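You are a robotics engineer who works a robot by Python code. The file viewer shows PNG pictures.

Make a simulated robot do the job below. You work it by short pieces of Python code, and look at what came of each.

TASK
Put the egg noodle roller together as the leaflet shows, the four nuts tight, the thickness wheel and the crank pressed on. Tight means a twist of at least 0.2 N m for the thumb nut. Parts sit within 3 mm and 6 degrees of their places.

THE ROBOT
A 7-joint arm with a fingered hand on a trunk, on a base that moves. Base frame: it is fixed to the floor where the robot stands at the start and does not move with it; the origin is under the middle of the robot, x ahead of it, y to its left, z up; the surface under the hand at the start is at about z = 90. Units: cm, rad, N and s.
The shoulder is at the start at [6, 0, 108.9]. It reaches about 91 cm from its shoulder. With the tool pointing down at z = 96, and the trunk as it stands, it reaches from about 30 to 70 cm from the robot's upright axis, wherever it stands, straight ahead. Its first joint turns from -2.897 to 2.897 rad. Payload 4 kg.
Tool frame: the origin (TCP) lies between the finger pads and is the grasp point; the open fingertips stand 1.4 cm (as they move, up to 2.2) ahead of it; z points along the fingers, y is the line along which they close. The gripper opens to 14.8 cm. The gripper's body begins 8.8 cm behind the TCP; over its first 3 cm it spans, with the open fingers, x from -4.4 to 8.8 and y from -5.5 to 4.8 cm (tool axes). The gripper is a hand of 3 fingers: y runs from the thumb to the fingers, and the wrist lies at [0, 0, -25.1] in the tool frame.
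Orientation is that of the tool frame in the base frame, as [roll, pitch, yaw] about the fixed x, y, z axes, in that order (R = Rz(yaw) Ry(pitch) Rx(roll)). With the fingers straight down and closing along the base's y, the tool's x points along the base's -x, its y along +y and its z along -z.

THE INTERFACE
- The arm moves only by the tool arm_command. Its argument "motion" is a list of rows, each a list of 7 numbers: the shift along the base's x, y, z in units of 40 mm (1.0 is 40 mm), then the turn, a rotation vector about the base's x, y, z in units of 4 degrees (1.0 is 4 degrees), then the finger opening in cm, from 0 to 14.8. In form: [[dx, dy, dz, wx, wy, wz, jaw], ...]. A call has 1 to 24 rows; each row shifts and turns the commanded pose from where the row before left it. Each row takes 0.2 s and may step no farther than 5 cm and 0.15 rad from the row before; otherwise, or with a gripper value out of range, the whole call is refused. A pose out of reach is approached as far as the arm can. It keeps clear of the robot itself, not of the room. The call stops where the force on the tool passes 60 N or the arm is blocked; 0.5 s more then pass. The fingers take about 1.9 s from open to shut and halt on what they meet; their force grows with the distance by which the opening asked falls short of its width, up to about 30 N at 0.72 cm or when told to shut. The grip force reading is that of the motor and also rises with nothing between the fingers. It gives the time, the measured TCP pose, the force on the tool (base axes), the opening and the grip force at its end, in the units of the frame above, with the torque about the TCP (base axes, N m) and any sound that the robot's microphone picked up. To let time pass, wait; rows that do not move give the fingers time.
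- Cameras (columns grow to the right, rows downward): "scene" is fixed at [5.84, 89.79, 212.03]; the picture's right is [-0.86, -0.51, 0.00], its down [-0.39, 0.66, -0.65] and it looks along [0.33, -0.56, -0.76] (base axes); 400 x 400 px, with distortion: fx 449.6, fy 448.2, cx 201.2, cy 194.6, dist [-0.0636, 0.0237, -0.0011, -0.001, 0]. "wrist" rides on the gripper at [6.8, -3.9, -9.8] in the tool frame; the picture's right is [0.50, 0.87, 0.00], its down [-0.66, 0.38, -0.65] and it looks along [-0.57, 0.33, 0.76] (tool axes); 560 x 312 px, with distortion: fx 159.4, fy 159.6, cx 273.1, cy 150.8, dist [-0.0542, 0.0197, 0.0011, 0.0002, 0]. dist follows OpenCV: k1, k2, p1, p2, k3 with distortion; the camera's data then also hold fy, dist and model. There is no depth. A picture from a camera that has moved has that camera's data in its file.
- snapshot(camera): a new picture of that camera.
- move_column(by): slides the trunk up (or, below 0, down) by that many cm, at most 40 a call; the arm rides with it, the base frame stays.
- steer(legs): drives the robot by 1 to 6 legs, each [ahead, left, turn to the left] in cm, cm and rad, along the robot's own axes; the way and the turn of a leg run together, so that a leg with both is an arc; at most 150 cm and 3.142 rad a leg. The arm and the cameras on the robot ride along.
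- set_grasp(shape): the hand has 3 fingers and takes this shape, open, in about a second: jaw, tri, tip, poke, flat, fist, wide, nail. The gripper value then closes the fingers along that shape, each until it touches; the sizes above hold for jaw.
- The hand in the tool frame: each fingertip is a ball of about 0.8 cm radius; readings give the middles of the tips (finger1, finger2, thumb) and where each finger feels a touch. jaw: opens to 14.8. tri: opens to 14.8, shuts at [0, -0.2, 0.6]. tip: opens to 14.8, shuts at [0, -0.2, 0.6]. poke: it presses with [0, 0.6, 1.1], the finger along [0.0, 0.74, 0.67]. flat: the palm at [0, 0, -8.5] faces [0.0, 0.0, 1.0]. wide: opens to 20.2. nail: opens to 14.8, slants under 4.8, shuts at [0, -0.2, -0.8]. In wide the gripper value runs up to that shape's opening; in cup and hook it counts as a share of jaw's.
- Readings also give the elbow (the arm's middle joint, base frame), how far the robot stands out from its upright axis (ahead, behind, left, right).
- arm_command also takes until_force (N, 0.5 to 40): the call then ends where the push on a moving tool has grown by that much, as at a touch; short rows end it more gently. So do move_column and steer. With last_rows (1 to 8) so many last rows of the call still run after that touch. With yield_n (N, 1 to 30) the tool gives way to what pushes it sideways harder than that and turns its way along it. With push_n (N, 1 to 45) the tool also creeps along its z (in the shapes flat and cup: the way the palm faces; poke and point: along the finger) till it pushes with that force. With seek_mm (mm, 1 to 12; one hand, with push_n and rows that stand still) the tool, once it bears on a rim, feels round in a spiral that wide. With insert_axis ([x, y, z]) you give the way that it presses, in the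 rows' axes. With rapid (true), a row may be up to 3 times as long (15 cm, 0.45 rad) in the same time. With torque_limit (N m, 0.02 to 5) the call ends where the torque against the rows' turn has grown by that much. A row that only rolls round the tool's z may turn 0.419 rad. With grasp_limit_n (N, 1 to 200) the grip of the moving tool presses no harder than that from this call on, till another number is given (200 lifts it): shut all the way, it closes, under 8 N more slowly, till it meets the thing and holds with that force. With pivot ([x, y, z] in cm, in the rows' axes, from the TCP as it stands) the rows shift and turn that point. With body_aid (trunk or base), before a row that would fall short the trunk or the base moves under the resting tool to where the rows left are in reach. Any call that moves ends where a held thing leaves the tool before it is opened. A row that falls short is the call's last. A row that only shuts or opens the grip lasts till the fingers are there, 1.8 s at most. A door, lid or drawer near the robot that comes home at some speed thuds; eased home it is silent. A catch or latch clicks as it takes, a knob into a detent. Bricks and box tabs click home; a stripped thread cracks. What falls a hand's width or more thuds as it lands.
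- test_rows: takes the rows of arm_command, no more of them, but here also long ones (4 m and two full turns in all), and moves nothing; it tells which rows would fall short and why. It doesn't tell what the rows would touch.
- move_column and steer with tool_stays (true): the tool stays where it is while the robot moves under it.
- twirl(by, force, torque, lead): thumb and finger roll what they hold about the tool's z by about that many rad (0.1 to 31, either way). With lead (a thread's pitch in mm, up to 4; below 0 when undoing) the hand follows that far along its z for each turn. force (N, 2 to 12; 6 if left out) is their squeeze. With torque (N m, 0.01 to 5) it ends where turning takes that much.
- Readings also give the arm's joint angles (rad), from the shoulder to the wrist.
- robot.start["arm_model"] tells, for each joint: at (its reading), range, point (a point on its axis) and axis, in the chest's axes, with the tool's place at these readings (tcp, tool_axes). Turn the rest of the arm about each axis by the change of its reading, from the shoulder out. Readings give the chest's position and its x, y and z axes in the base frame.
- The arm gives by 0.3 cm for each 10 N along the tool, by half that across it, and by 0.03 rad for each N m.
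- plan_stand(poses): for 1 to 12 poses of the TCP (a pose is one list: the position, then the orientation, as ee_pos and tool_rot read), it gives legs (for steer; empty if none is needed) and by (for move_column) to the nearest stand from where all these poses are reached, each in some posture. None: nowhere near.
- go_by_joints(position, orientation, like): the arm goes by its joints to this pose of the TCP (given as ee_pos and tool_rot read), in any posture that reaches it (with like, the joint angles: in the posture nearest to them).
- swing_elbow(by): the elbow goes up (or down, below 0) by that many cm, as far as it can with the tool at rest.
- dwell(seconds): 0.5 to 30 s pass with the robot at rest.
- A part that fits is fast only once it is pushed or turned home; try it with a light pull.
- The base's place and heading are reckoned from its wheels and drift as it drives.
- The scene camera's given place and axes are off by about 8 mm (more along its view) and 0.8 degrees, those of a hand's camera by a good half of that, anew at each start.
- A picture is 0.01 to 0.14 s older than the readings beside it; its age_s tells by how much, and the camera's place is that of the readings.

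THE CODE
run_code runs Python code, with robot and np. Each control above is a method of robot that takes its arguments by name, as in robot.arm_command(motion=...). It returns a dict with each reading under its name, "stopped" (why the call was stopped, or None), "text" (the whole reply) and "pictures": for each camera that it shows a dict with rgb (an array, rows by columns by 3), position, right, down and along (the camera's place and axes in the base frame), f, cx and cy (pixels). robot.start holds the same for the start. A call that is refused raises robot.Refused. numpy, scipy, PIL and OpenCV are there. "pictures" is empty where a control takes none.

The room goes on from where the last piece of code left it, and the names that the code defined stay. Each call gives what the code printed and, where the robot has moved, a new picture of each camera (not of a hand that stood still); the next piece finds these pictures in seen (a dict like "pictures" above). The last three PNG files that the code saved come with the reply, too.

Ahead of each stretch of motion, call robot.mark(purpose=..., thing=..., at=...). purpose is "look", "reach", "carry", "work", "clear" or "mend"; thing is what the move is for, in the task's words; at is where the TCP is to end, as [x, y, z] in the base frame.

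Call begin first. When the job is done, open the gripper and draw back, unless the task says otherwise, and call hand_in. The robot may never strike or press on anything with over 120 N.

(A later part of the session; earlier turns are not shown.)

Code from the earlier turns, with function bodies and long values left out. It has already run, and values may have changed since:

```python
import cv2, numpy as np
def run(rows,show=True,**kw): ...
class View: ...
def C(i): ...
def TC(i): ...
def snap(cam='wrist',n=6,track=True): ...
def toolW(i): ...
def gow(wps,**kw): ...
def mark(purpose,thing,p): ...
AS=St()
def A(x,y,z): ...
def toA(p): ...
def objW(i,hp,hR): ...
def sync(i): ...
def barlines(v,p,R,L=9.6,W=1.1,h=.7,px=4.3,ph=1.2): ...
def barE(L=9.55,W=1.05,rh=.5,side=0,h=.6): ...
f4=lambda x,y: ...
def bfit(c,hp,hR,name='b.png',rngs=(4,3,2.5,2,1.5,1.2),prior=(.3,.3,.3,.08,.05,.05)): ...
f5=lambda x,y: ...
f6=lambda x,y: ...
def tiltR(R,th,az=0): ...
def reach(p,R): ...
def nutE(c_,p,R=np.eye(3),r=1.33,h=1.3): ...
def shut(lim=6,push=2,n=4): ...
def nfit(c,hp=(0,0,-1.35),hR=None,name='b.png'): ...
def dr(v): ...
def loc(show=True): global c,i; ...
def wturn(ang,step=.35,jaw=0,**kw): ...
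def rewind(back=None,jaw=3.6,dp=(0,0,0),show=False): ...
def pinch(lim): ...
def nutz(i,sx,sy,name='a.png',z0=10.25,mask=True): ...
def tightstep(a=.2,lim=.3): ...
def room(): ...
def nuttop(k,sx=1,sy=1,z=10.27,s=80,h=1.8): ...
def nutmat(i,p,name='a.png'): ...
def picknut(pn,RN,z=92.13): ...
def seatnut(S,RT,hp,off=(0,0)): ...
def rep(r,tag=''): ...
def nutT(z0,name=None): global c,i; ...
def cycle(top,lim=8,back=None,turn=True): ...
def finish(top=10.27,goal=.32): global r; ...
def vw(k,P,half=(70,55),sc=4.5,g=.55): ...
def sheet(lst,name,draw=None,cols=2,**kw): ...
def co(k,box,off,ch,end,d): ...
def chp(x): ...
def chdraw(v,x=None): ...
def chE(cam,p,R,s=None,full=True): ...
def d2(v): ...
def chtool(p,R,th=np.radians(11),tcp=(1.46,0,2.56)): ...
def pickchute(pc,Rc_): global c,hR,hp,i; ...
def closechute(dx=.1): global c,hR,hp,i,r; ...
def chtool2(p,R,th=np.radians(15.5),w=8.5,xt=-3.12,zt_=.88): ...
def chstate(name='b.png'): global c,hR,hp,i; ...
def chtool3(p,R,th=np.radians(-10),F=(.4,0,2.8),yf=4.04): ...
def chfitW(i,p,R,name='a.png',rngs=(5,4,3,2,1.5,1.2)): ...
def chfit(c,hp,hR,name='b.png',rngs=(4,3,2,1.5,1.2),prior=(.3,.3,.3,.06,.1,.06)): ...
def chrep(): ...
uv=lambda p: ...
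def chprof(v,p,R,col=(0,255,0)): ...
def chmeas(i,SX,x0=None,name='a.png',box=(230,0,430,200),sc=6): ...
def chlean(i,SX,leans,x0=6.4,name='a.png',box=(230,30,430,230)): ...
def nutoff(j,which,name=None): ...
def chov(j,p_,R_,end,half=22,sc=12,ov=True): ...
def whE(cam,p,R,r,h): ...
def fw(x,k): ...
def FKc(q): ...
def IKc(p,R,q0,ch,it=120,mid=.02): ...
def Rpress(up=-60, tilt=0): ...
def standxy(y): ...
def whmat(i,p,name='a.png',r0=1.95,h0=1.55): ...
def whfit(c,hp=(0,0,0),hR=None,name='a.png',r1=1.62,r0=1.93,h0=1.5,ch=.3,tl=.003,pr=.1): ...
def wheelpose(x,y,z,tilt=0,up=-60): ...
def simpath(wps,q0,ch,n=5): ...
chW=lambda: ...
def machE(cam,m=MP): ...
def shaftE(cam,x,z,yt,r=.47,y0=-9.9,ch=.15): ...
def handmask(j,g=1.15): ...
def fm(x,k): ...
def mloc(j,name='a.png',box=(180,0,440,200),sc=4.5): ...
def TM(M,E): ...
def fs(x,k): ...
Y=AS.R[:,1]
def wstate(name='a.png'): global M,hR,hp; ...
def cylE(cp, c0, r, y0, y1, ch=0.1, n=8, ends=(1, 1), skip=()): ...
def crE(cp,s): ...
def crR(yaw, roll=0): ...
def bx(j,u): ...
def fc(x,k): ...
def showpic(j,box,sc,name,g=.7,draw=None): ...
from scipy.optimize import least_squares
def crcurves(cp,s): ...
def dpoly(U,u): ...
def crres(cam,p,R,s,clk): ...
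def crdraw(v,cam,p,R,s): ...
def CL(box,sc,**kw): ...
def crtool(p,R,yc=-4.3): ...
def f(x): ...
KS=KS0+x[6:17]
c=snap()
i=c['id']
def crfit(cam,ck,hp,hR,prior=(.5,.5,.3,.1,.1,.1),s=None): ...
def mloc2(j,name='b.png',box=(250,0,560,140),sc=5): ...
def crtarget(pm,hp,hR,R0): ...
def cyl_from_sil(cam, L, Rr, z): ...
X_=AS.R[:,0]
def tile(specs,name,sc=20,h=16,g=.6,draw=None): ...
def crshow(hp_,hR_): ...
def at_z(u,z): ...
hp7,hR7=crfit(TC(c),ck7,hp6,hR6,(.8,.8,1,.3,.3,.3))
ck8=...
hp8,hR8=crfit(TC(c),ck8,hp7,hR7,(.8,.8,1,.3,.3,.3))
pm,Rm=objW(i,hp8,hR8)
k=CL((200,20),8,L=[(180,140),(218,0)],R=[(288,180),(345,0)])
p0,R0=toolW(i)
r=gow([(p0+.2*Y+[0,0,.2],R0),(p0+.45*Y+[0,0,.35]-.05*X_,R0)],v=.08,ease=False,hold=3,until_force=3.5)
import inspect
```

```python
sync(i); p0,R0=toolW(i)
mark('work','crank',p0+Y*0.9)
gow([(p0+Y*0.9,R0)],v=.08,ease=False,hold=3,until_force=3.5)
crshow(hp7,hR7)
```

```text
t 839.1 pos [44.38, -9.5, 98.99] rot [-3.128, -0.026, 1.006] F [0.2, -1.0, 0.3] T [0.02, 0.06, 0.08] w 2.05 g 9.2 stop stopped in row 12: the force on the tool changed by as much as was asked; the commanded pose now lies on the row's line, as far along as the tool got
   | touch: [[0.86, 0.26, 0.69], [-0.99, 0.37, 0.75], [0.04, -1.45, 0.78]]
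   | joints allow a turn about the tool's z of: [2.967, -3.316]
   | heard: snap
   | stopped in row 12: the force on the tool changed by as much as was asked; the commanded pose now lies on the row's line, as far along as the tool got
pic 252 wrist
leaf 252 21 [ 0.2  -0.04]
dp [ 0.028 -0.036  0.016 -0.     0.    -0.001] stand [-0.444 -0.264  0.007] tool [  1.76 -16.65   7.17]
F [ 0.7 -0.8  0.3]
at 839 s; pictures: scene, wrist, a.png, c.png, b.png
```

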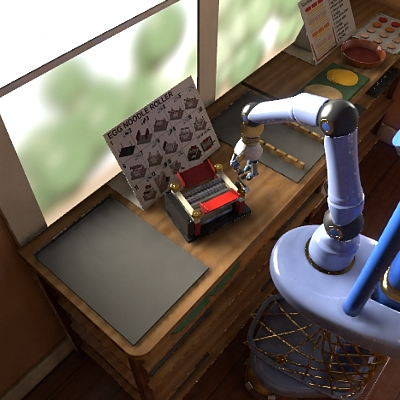

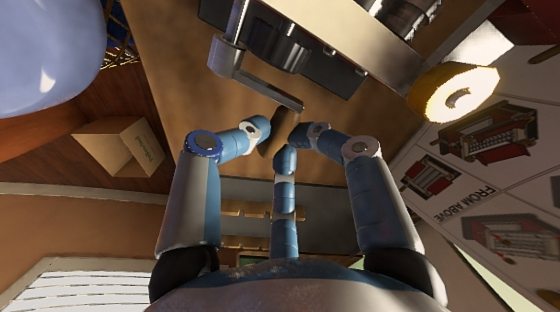

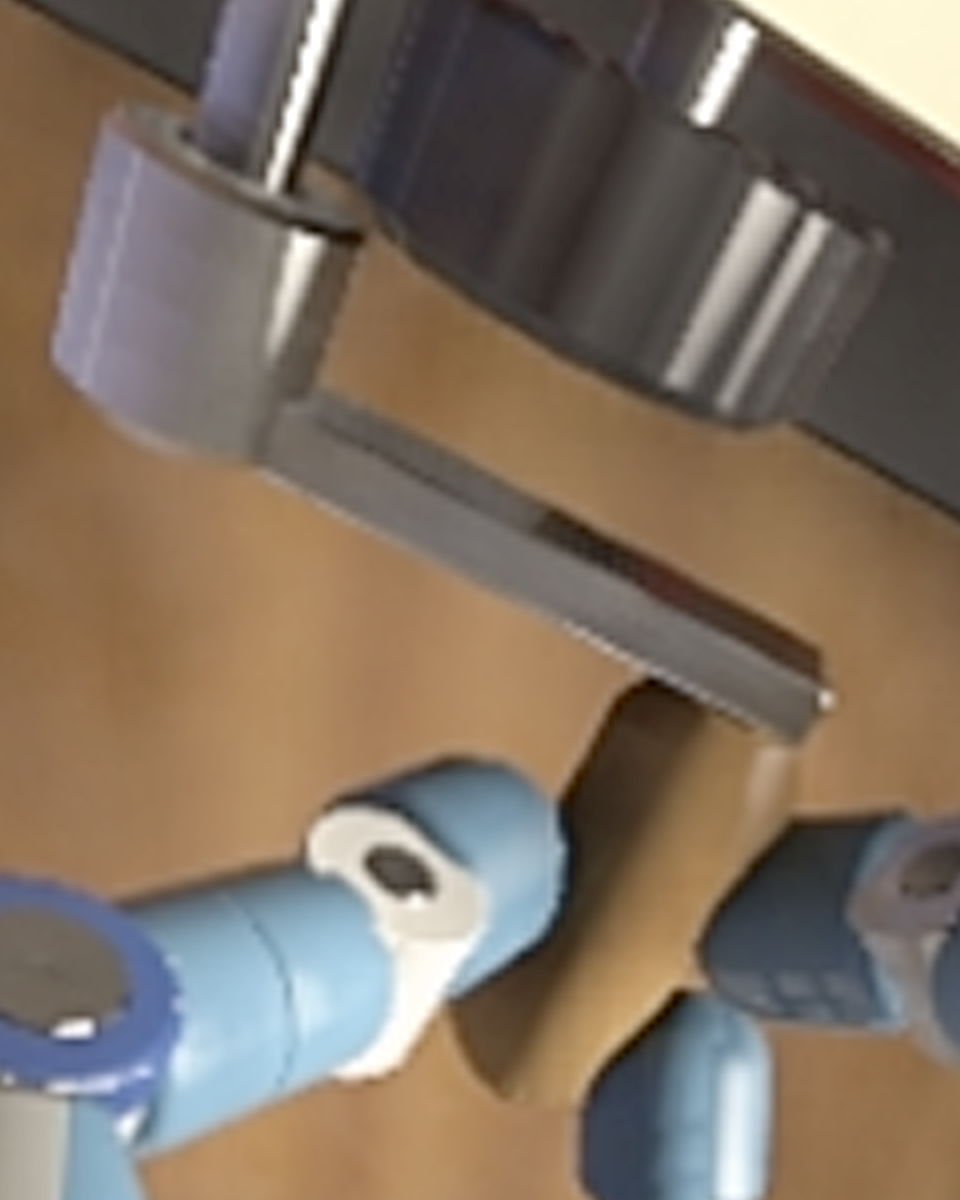

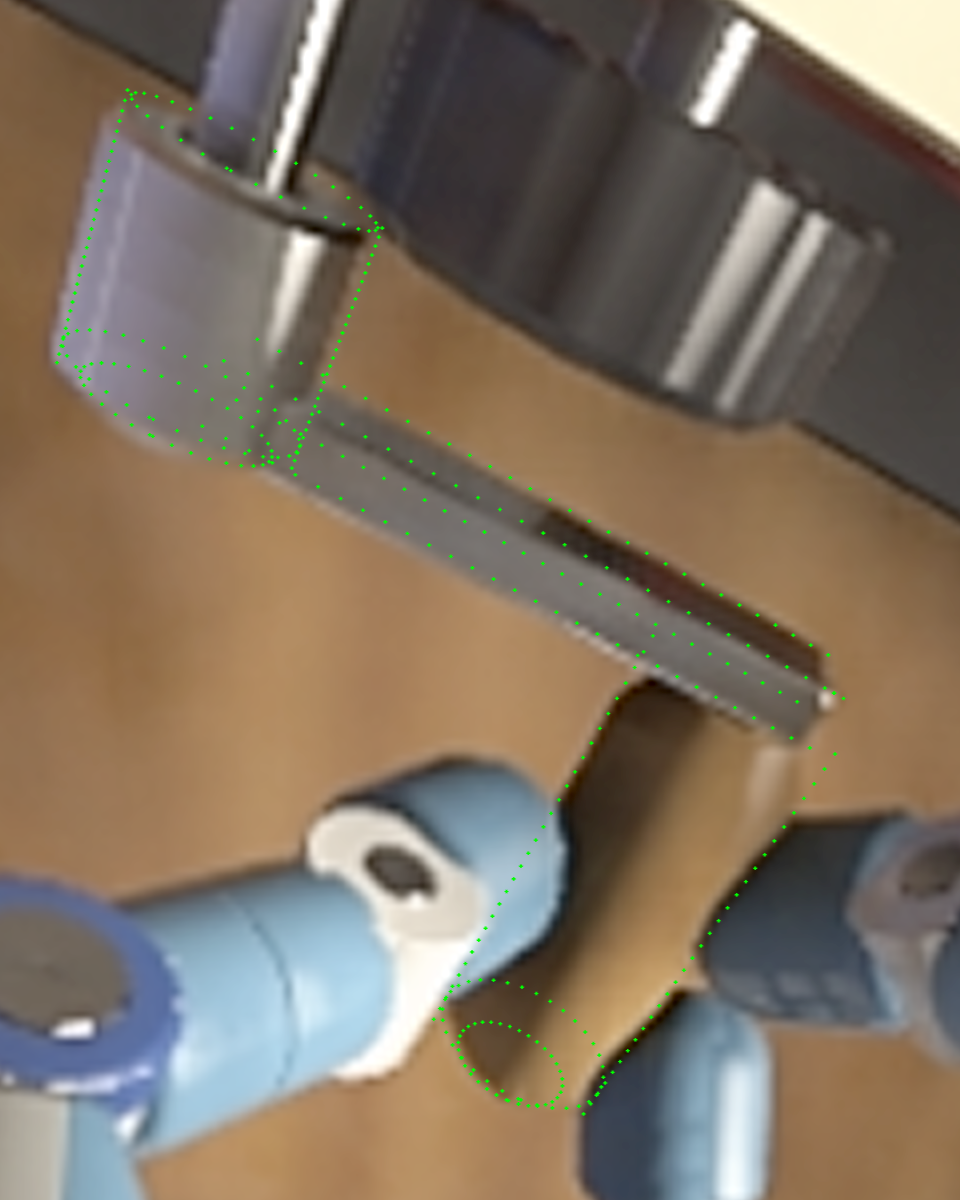

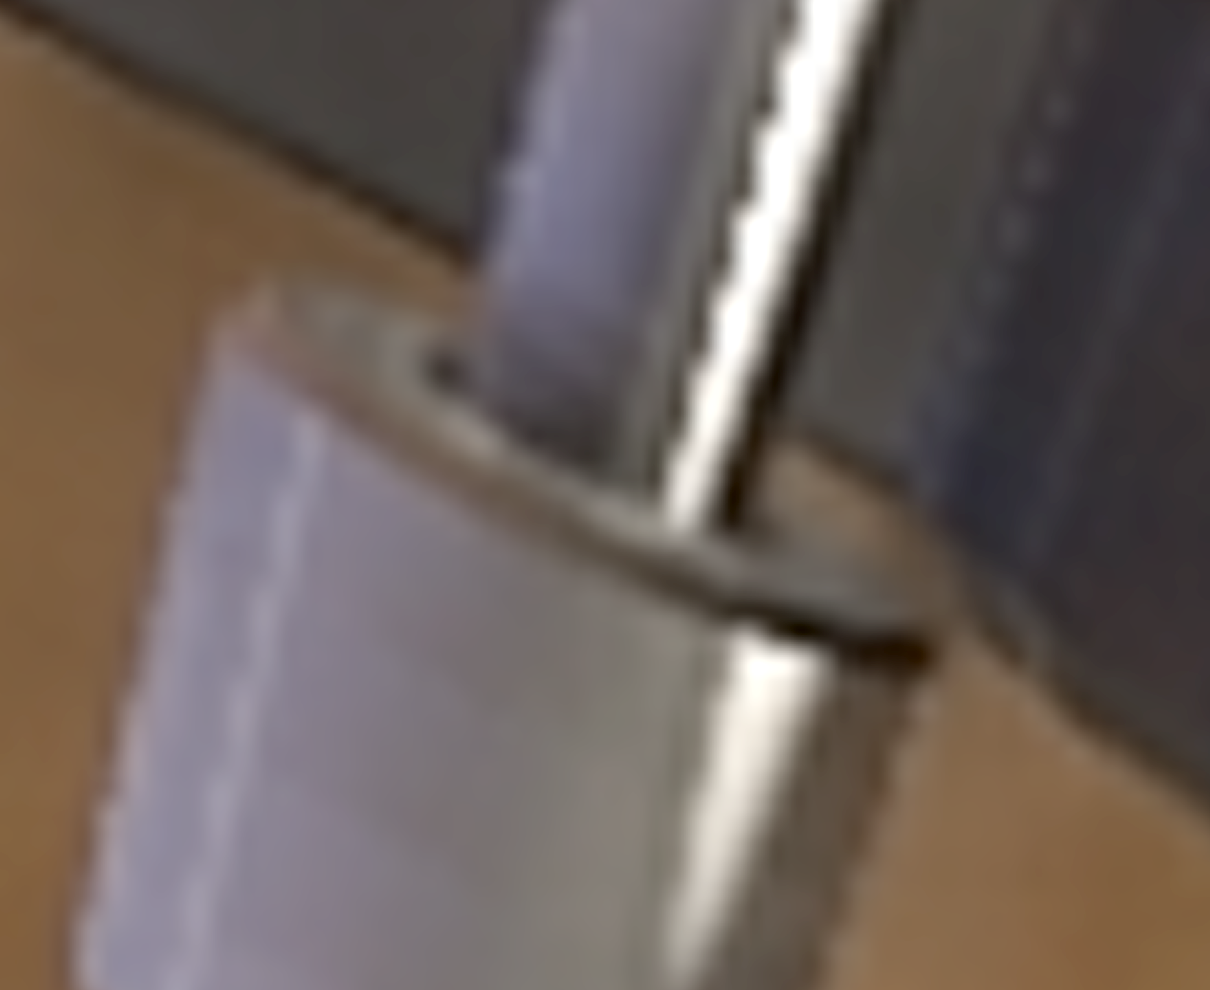

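```python
sync(i); p1,R1=toolW(i); i_snap=i
mark('work','crank',p1-Y*0.6)
gow([(p1-Y*0.8,R1)],v=.08,ease=False,hold=3,until_force=4.5)
crshow(hp7,hR7)
```

```text
t 841.0 pos [44.4, -9.72, 98.85] rot [-3.128, -0.026, 1.006] F [0.6, 1.0, 0.4] T [0.05, 0.02, 0.02] w 2.05 g 9.0 stop stopped in row 7: the force on the tool changed by as much as was asked; the commanded pose now lies on the row's line, as far along as the tool got
   | touch: [[0.9, 0.3, 0.8], [-0.97, 0.34, 0.78], [0.04, -1.59, 0.67]]
   | joints allow a turn about the tool's z of: [2.967, -3.316]
   | stopped in row 7: the force on the tool changed by as much as was asked; the commanded pose now lies on the row's line, as far along as the tool got
pic 253 wrist
leaf 253 21 [ 0.09 -0.14]
dp [-0.097 -0.042  0.008 -0.    -0.001 -0.001] stand [-0.458 -0.261  0.007] tool [  1.75 -16.85   7.2 ]
F [0.1 1.2 0.4]
at 841 s; pictures: scene, wrist, a.png, c.png, b.png
```

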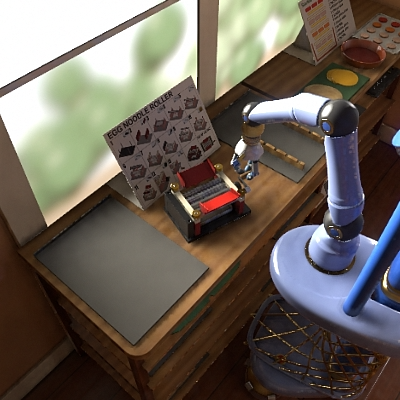

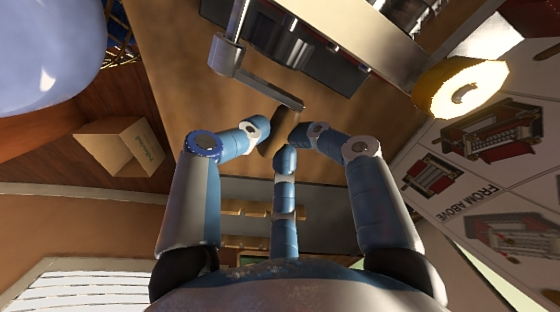

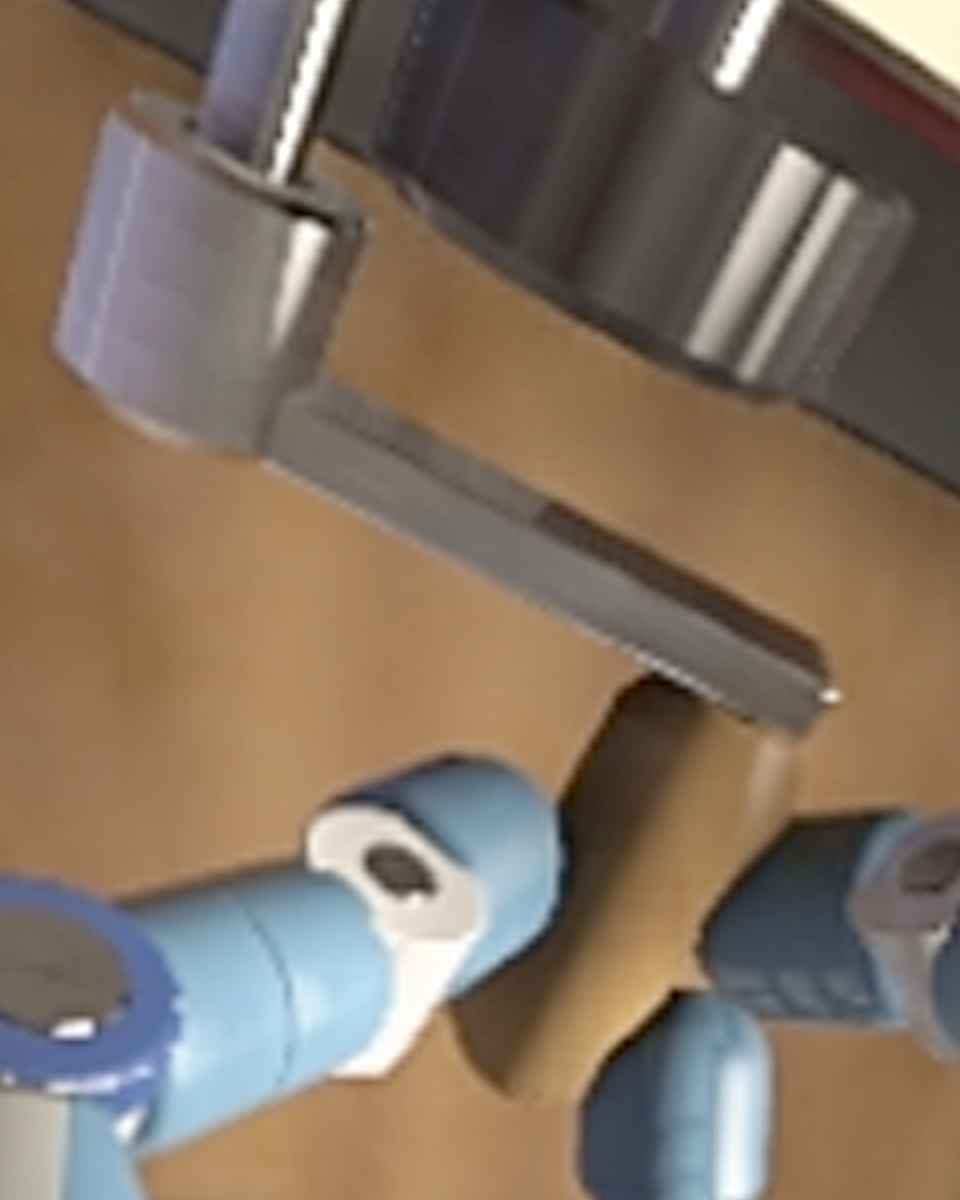

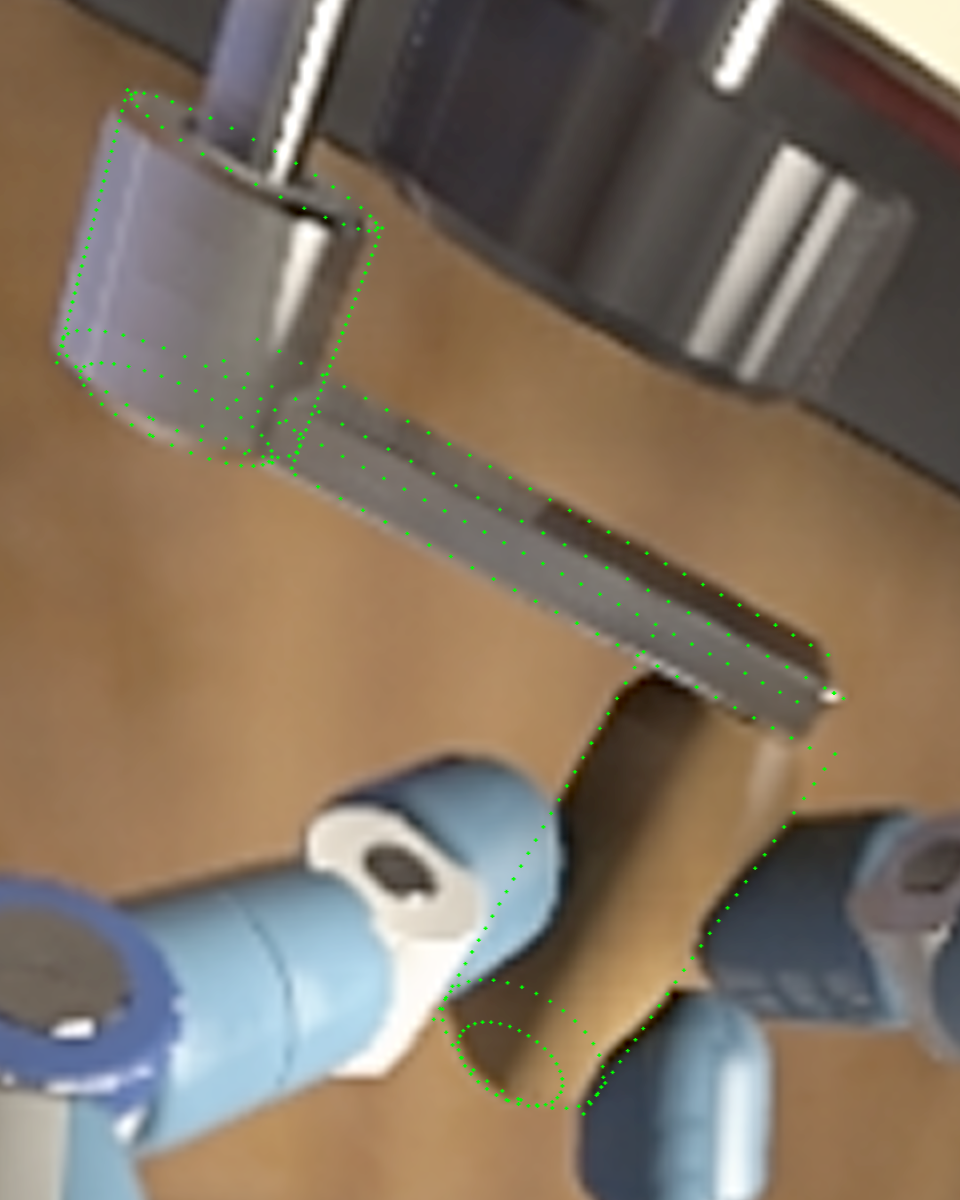

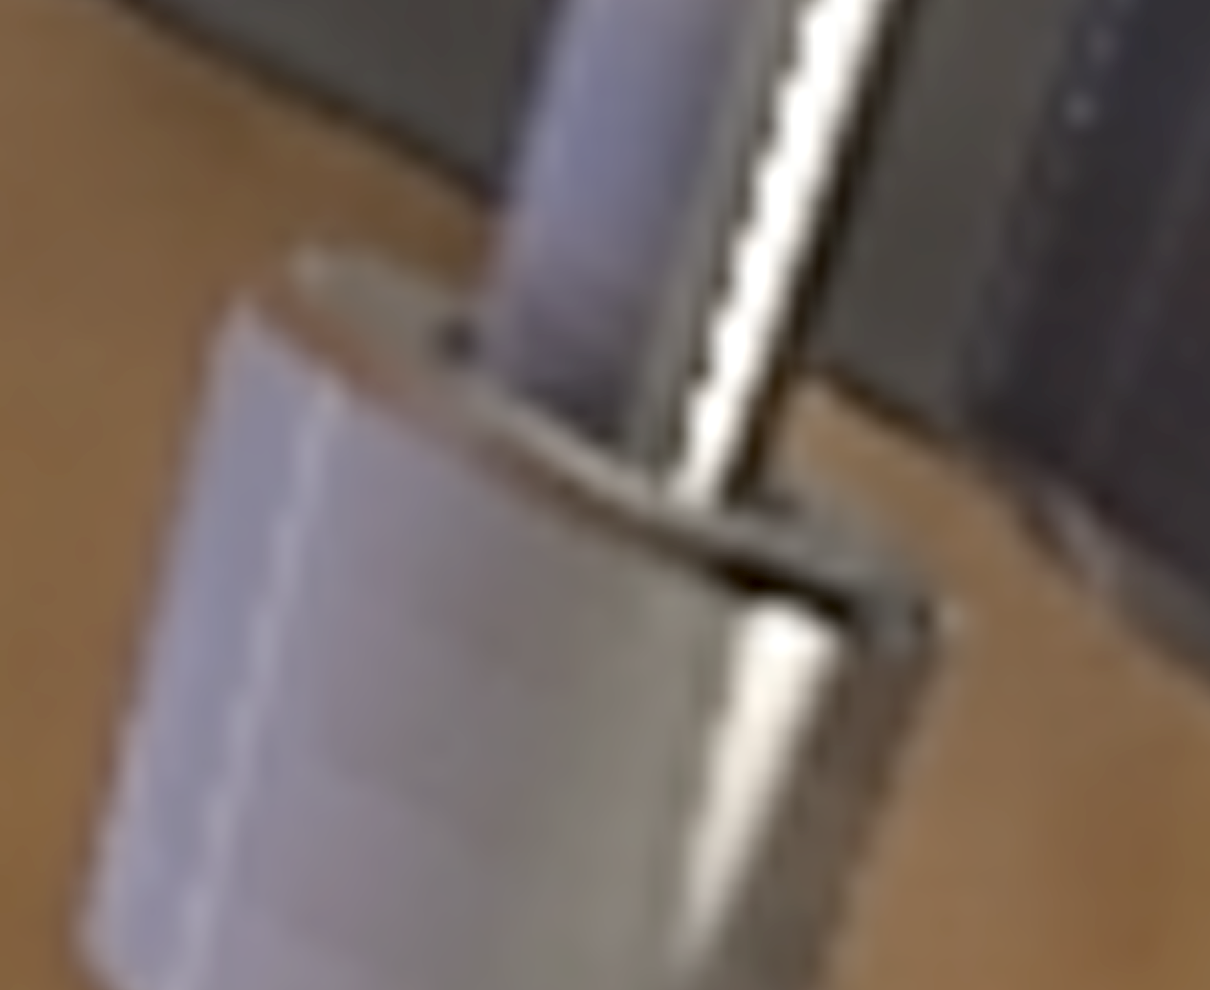

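```python
sync(i); p1,R1=toolW(i)
mark('clear','crank',p1+np.array([0,0,3.0]))
r=run([[0]*6+[3.0],[0]*6+[4.4],[0]*6+[4.4]],show=True)
gow([(p1+np.array([0,0,3.0]),R1,4.4)],v=1.0,hold=2)
loc()
View(TC(c),(160,0,380,200),5,.7).save('a.png')
```

```text
t 842.7 pos [44.38, -9.75, 98.84] rot [-3.128, -0.025, 1.006] F [-0.2, -0.8, 0.7] T [-0.01, -0.01, -0.02] w 4.44 g 0.0 stop None
   | mean force: [0.2, 0.19, 0.25]
   | joints allow a turn about the tool's z of: [2.967, -3.316]
t 844.3 pos [44.29, -9.9, 102.05] rot [-3.128, -0.025, 1.006] F [0.8, 0.3, 0.1] T [-0.01, 0.02, 0.0] w 4.46 g 0.2 stop None
   | mean force: [-0.48, 0.04, -0.17]
   | joints allow a turn about the tool's z of: [2.967, -3.142]
pic 254 wrist
leaf 254 23 [ 0.12 -0.06]
dp [ 0.003 -0.035  0.038  0.001 -0.001 -0.   ] stand [-0.453 -0.257  0.006] tool [  1.66 -16.97  10.28]
at 844 s; pictures: scene, wrist, a.png
```

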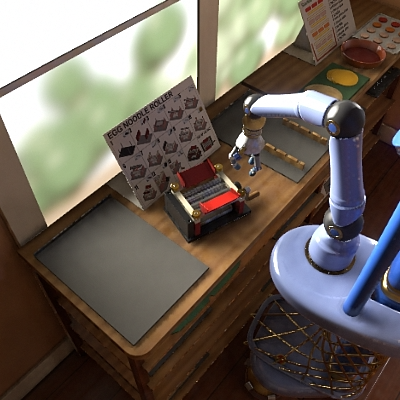

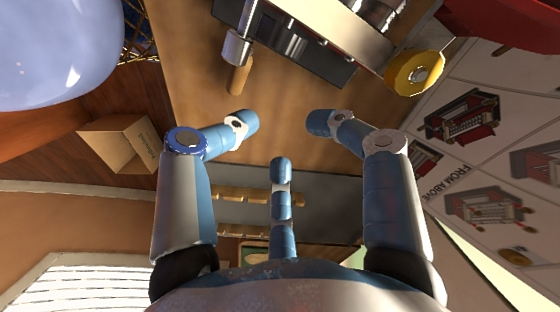

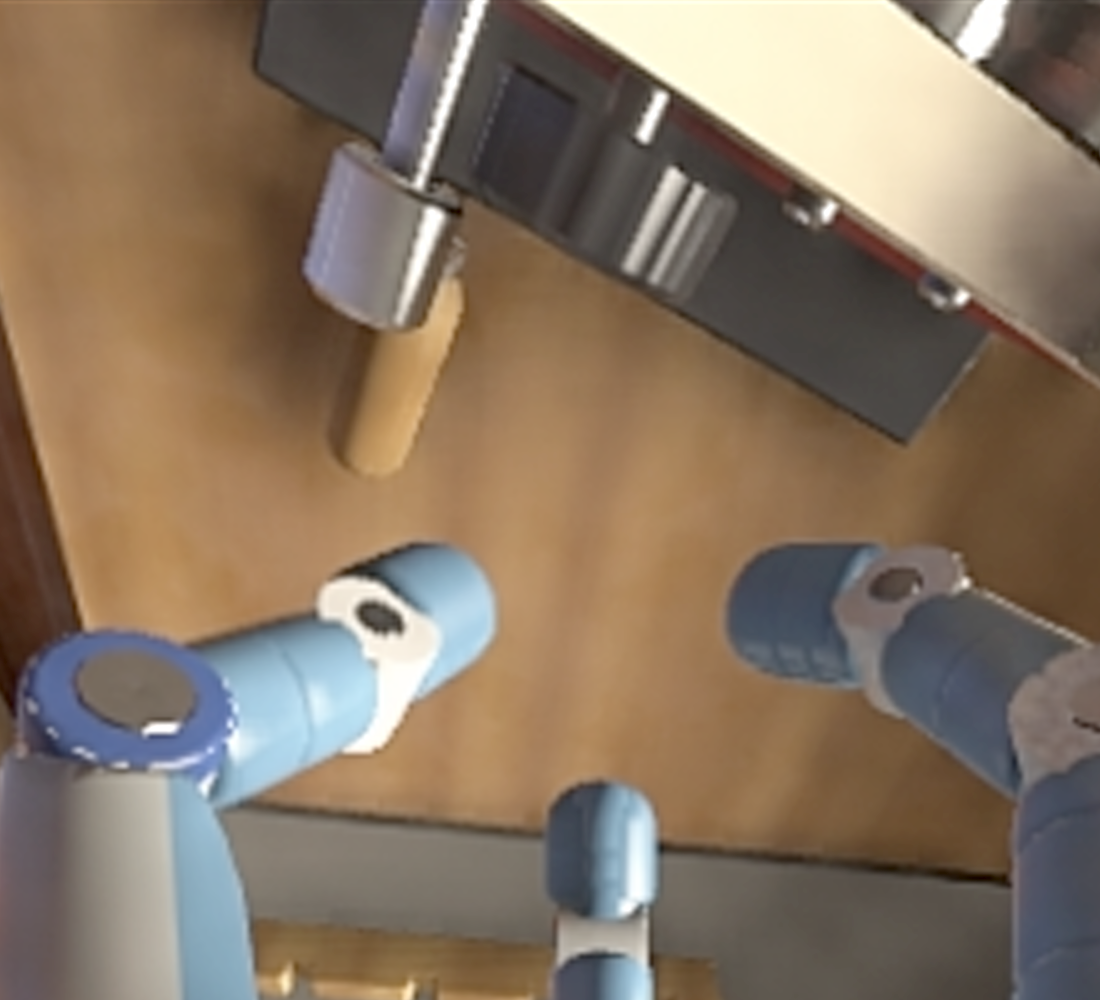

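```python
print(KS)
c1=c
c2=snap()
print(np.abs(c1['rgb'].astype(int)-c2['rgb'].astype(int))[20:100,215:265].mean())
def crpose(th,x=-4.15,y=-11.9,z=6.13):
    # frame: origin mouth, y toward machine, z handle->hub ; th>0: handle toward +x
    zz=AS.R@np.array([-np.sin(th),0,np.cos(th)]); yy=AS.R[:,1]; 
    return A(x,y,z),np.c_[np.cross(yy,zz),yy,zz]
v=View(C(i),(205,15,275,105),12,.7); v.save('a.png')
crdraw(v,C(i),*crpose(0),KS); v.save('b.png')
```

```text
[0.97618352 1.99192924 1.2922073  1.82292851 0.53793554 5.38022246 0.99560421 4.94018317 0.18002412 0.34420791 0.53132397]
pic 255 wrist
0.6643333333333333
at 844 s; pictures: a.png, b.png
```

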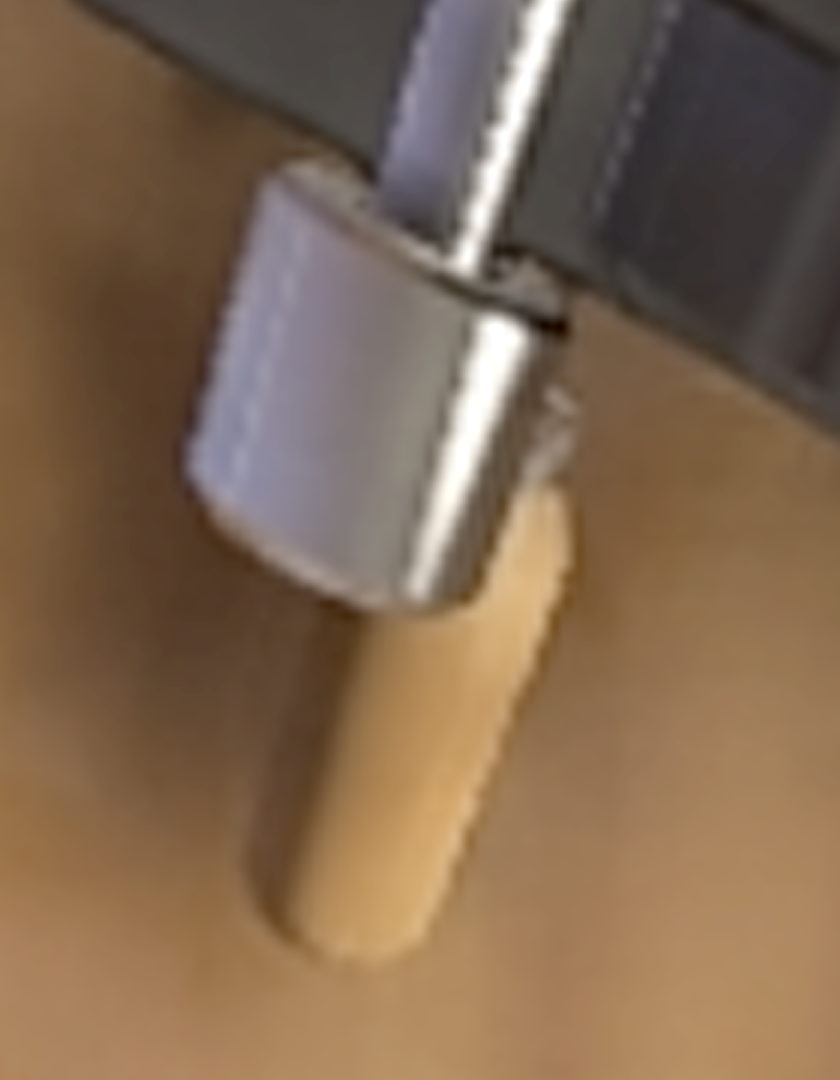

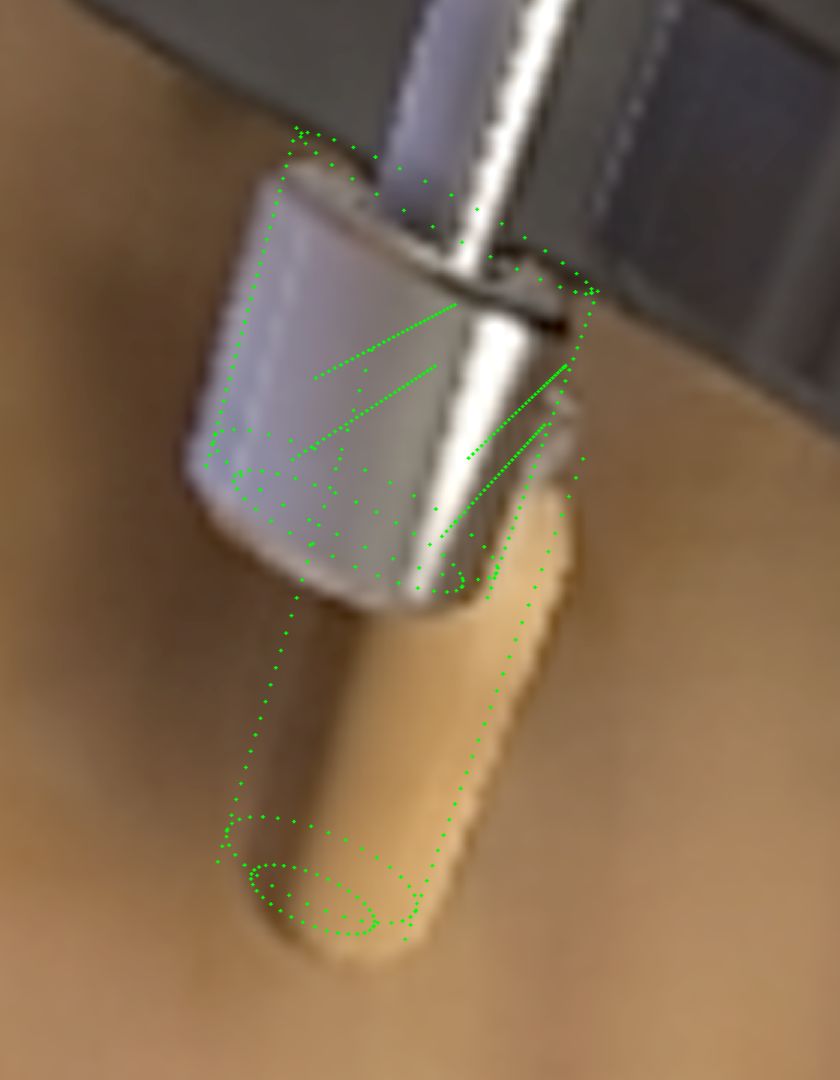

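```python
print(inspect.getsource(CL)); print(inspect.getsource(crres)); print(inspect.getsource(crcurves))
v=View(C(i),(205,15,275,105),12,.7)
crdraw(v,C(i),*crpose(0.05,y=-12.15,x=-4.15),KS); v.save('b.png')
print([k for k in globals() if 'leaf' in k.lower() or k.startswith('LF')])
import glob,os
print(sorted(glob.glob('*.png'))[:80])
```

```text
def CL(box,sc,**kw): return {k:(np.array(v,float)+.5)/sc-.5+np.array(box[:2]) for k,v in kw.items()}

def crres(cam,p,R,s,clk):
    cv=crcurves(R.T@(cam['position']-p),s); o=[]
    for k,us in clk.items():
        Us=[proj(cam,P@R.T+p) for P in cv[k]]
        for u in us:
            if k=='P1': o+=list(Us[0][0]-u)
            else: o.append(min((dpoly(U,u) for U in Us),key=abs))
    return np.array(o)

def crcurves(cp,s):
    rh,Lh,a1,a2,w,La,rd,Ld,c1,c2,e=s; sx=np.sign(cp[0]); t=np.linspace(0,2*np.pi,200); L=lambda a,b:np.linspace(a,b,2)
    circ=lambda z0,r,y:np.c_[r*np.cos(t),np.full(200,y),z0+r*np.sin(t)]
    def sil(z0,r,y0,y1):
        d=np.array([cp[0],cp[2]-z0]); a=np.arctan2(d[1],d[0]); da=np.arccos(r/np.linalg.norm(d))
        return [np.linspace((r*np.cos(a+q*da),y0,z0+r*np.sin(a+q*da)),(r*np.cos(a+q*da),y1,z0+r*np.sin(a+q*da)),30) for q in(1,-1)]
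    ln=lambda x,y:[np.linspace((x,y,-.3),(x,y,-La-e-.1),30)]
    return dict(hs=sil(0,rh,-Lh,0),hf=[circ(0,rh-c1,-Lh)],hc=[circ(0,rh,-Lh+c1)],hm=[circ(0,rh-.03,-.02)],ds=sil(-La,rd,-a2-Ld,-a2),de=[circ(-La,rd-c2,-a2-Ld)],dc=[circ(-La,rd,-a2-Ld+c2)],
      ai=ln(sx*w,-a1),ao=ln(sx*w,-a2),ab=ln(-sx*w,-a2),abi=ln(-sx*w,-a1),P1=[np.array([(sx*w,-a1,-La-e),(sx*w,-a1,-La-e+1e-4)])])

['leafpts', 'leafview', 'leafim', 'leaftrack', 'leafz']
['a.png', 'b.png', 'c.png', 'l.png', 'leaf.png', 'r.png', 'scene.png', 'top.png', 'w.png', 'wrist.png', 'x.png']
at 844 s; pictures: b.png
```

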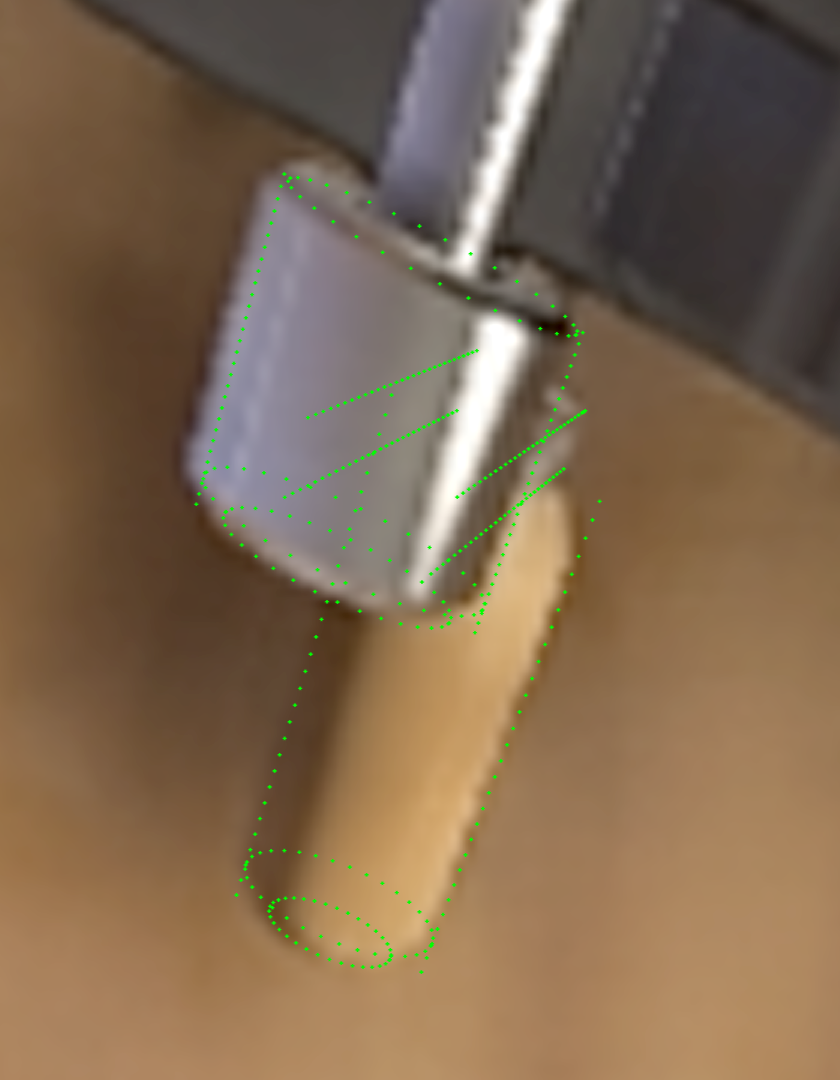

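```python
ck=CL((205,15),12,hs=[(262,190),(240,270),(215,355),(190,445),(566,340),(540,410),(505,520),(486,585)],
   ds=[(315,630),(285,725),(255,820),(558,590),(520,690),(480,800),(445,895)],
   hm=[(300,160),(550,270),(310,215),(400,265),(480,305)],hc=[(200,500),(465,605)])
def f(x):
    p,R=crpose(x[3],x[0],x[1],x[2]); return np.r_[crres(C(i),p,R,KS,ck)/.4,(x[2]-6.1)/.1]
so=least_squares(f,[-4.15,-12.1,6.13,.05],loss='soft_l1'); print(so.x.round(3),np.sqrt(np.diag(np.linalg.inv(so.jac.T@so.jac))).round(3),so.fun.round(1))
v=View(C(i),(205,15,275,105),12,.7)
crdraw(v,C(i),*crpose(so.x[3],*so.x[:3]),KS); v.save('b.png')
print(toA(C(i)['position']))
s=snap('scene'); View(s,(150,150,280,255),8,.7).save('a.png')
```

```text
[ -4.279 -12.133   6.179   0.055] [0.019 0.024 0.099 0.004] [ 0.2 -0.1 -0.7 -1.   0.4  0.1  0.9  1.7  0.6  0.5  0.2 -0.4 -0.5 -0.2 -0.2 -2.6 -6.2 -1.2 -0.5 -0.5 -0.6  0.7  0.8]
[ -2.21576121 -10.35280341  20.61917289]
pic 256 scene
at 844 s; pictures: b.png, a.png
```

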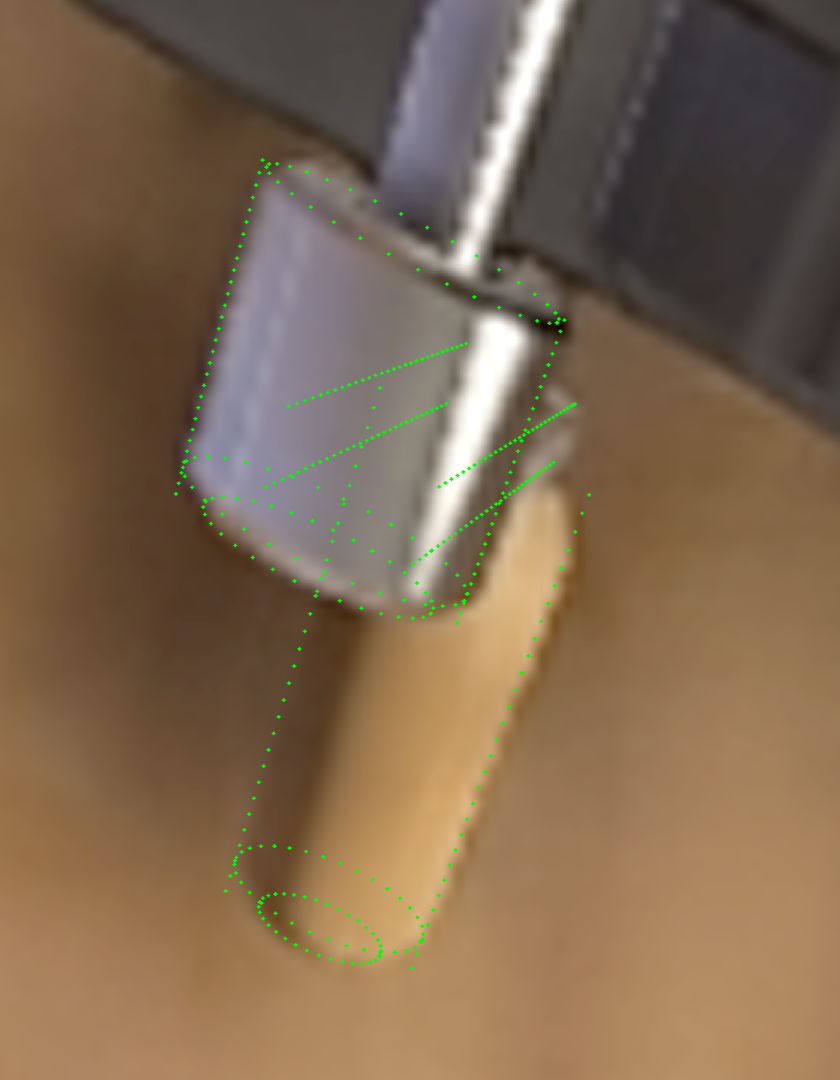

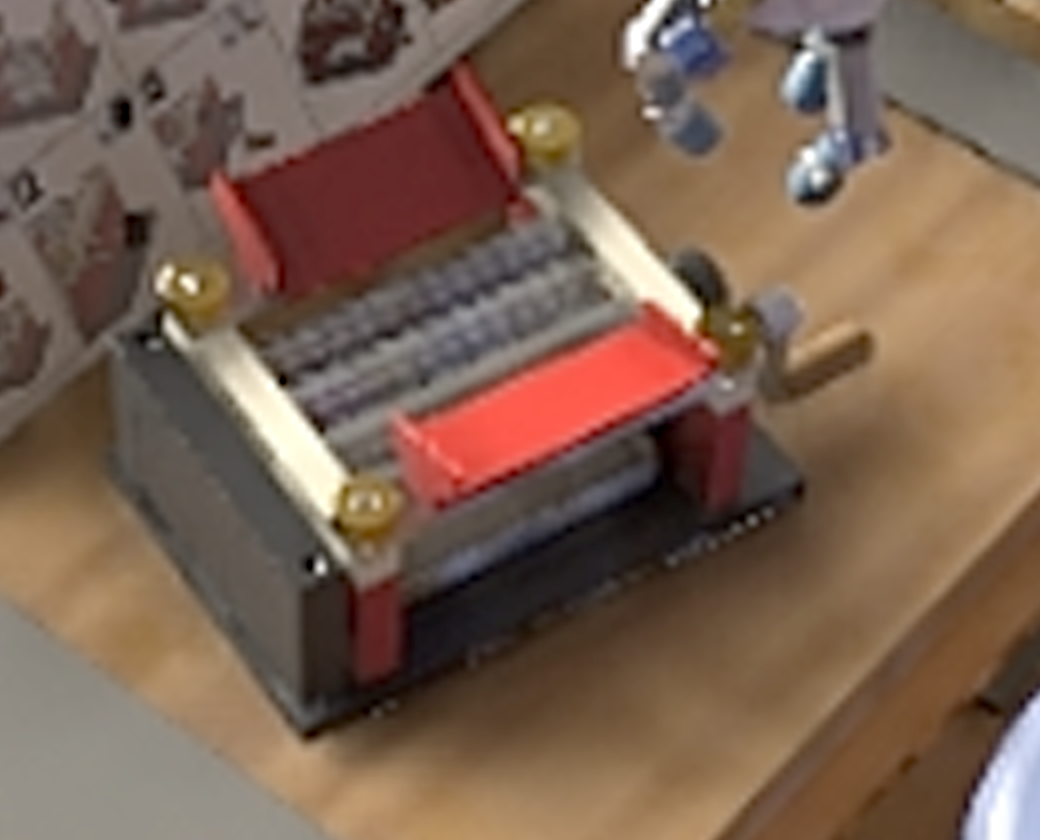

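View leaf.png

```text
The path leaf.png is not an absolute path, it should start with `/`. Maybe you meant /leaf.png?
```

```python
print(os.getcwd())
from PIL import Image
for n in ('leaf.png','l.png','r.png'):
    print(n,Image.open(n).size)
Image.open('leaf.png').save('a.png')
```

```text
/workdir/runs/start0
leaf.png (1440, 1080)
l.png (1365, 1190)
r.png (1305, 990)
at 844 s; pictures: a.png
```

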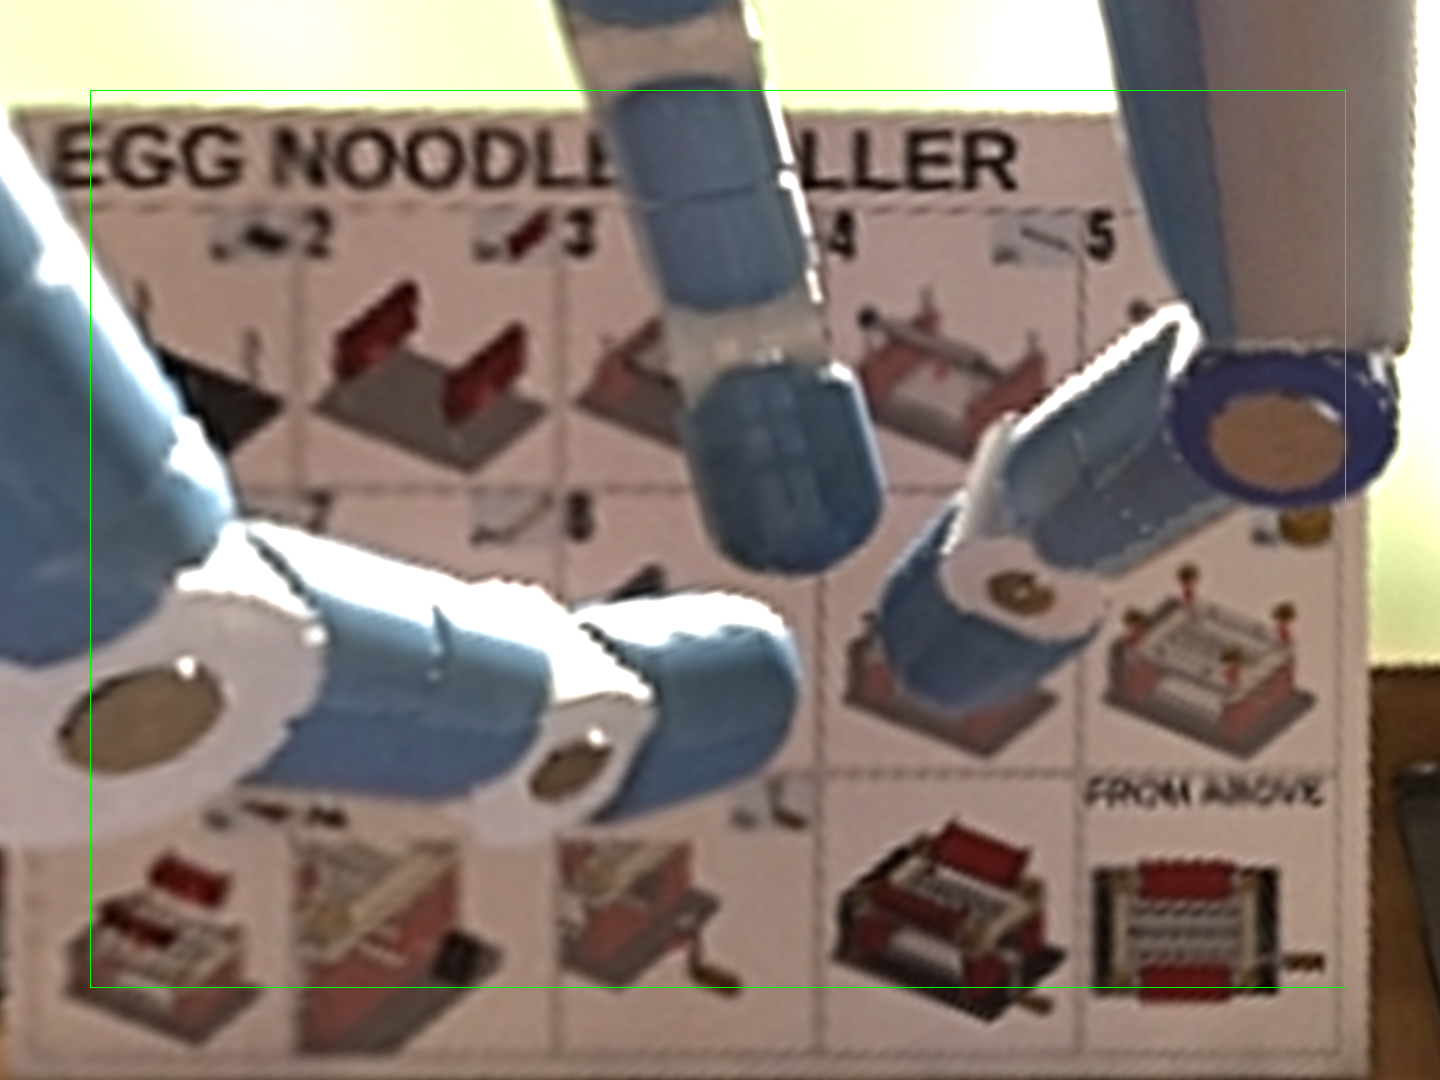

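```python
sync(i); p1,R1=toolW(i)
pe=A(-3.0,-18.0,27.0)
mark('clear','egg noodle roller',pe)
gow([(p1+np.array([0,0,6.0]),R1,5.5),(pe,R1,9.0)],v=2.5,hold=1)
loc()
View(C(i),(170,0,430,150),5,.7).save('a.png')
s=snap('scene'); View(s,(150,150,280,255),8,.7).save('b.png')
View(s,(0,0,400,400),3,.8).save('c.png')
```

```text
t 846.7 pos [39.71, -8.28, 118.74] rot [-3.13, -0.023, 1.004] F [0.1, 1.1, 0.6] T [0.04, -0.02, -0.02] w 8.87 g 0.1 stop None
   | joints allow a turn about the tool's z of: [2.793, -3.142]
pic 257 wrist
leaf 257 36 [-0.03  0.22]
dp [ 0.074  0.032  0.029 -0.     0.001  0.001] stand [-0.421 -0.249  0.005] tool [ -3.02 -17.94  26.96]
pic 258 scene
at 847 s; pictures: scene, wrist, a.png, b.png, c.png
```

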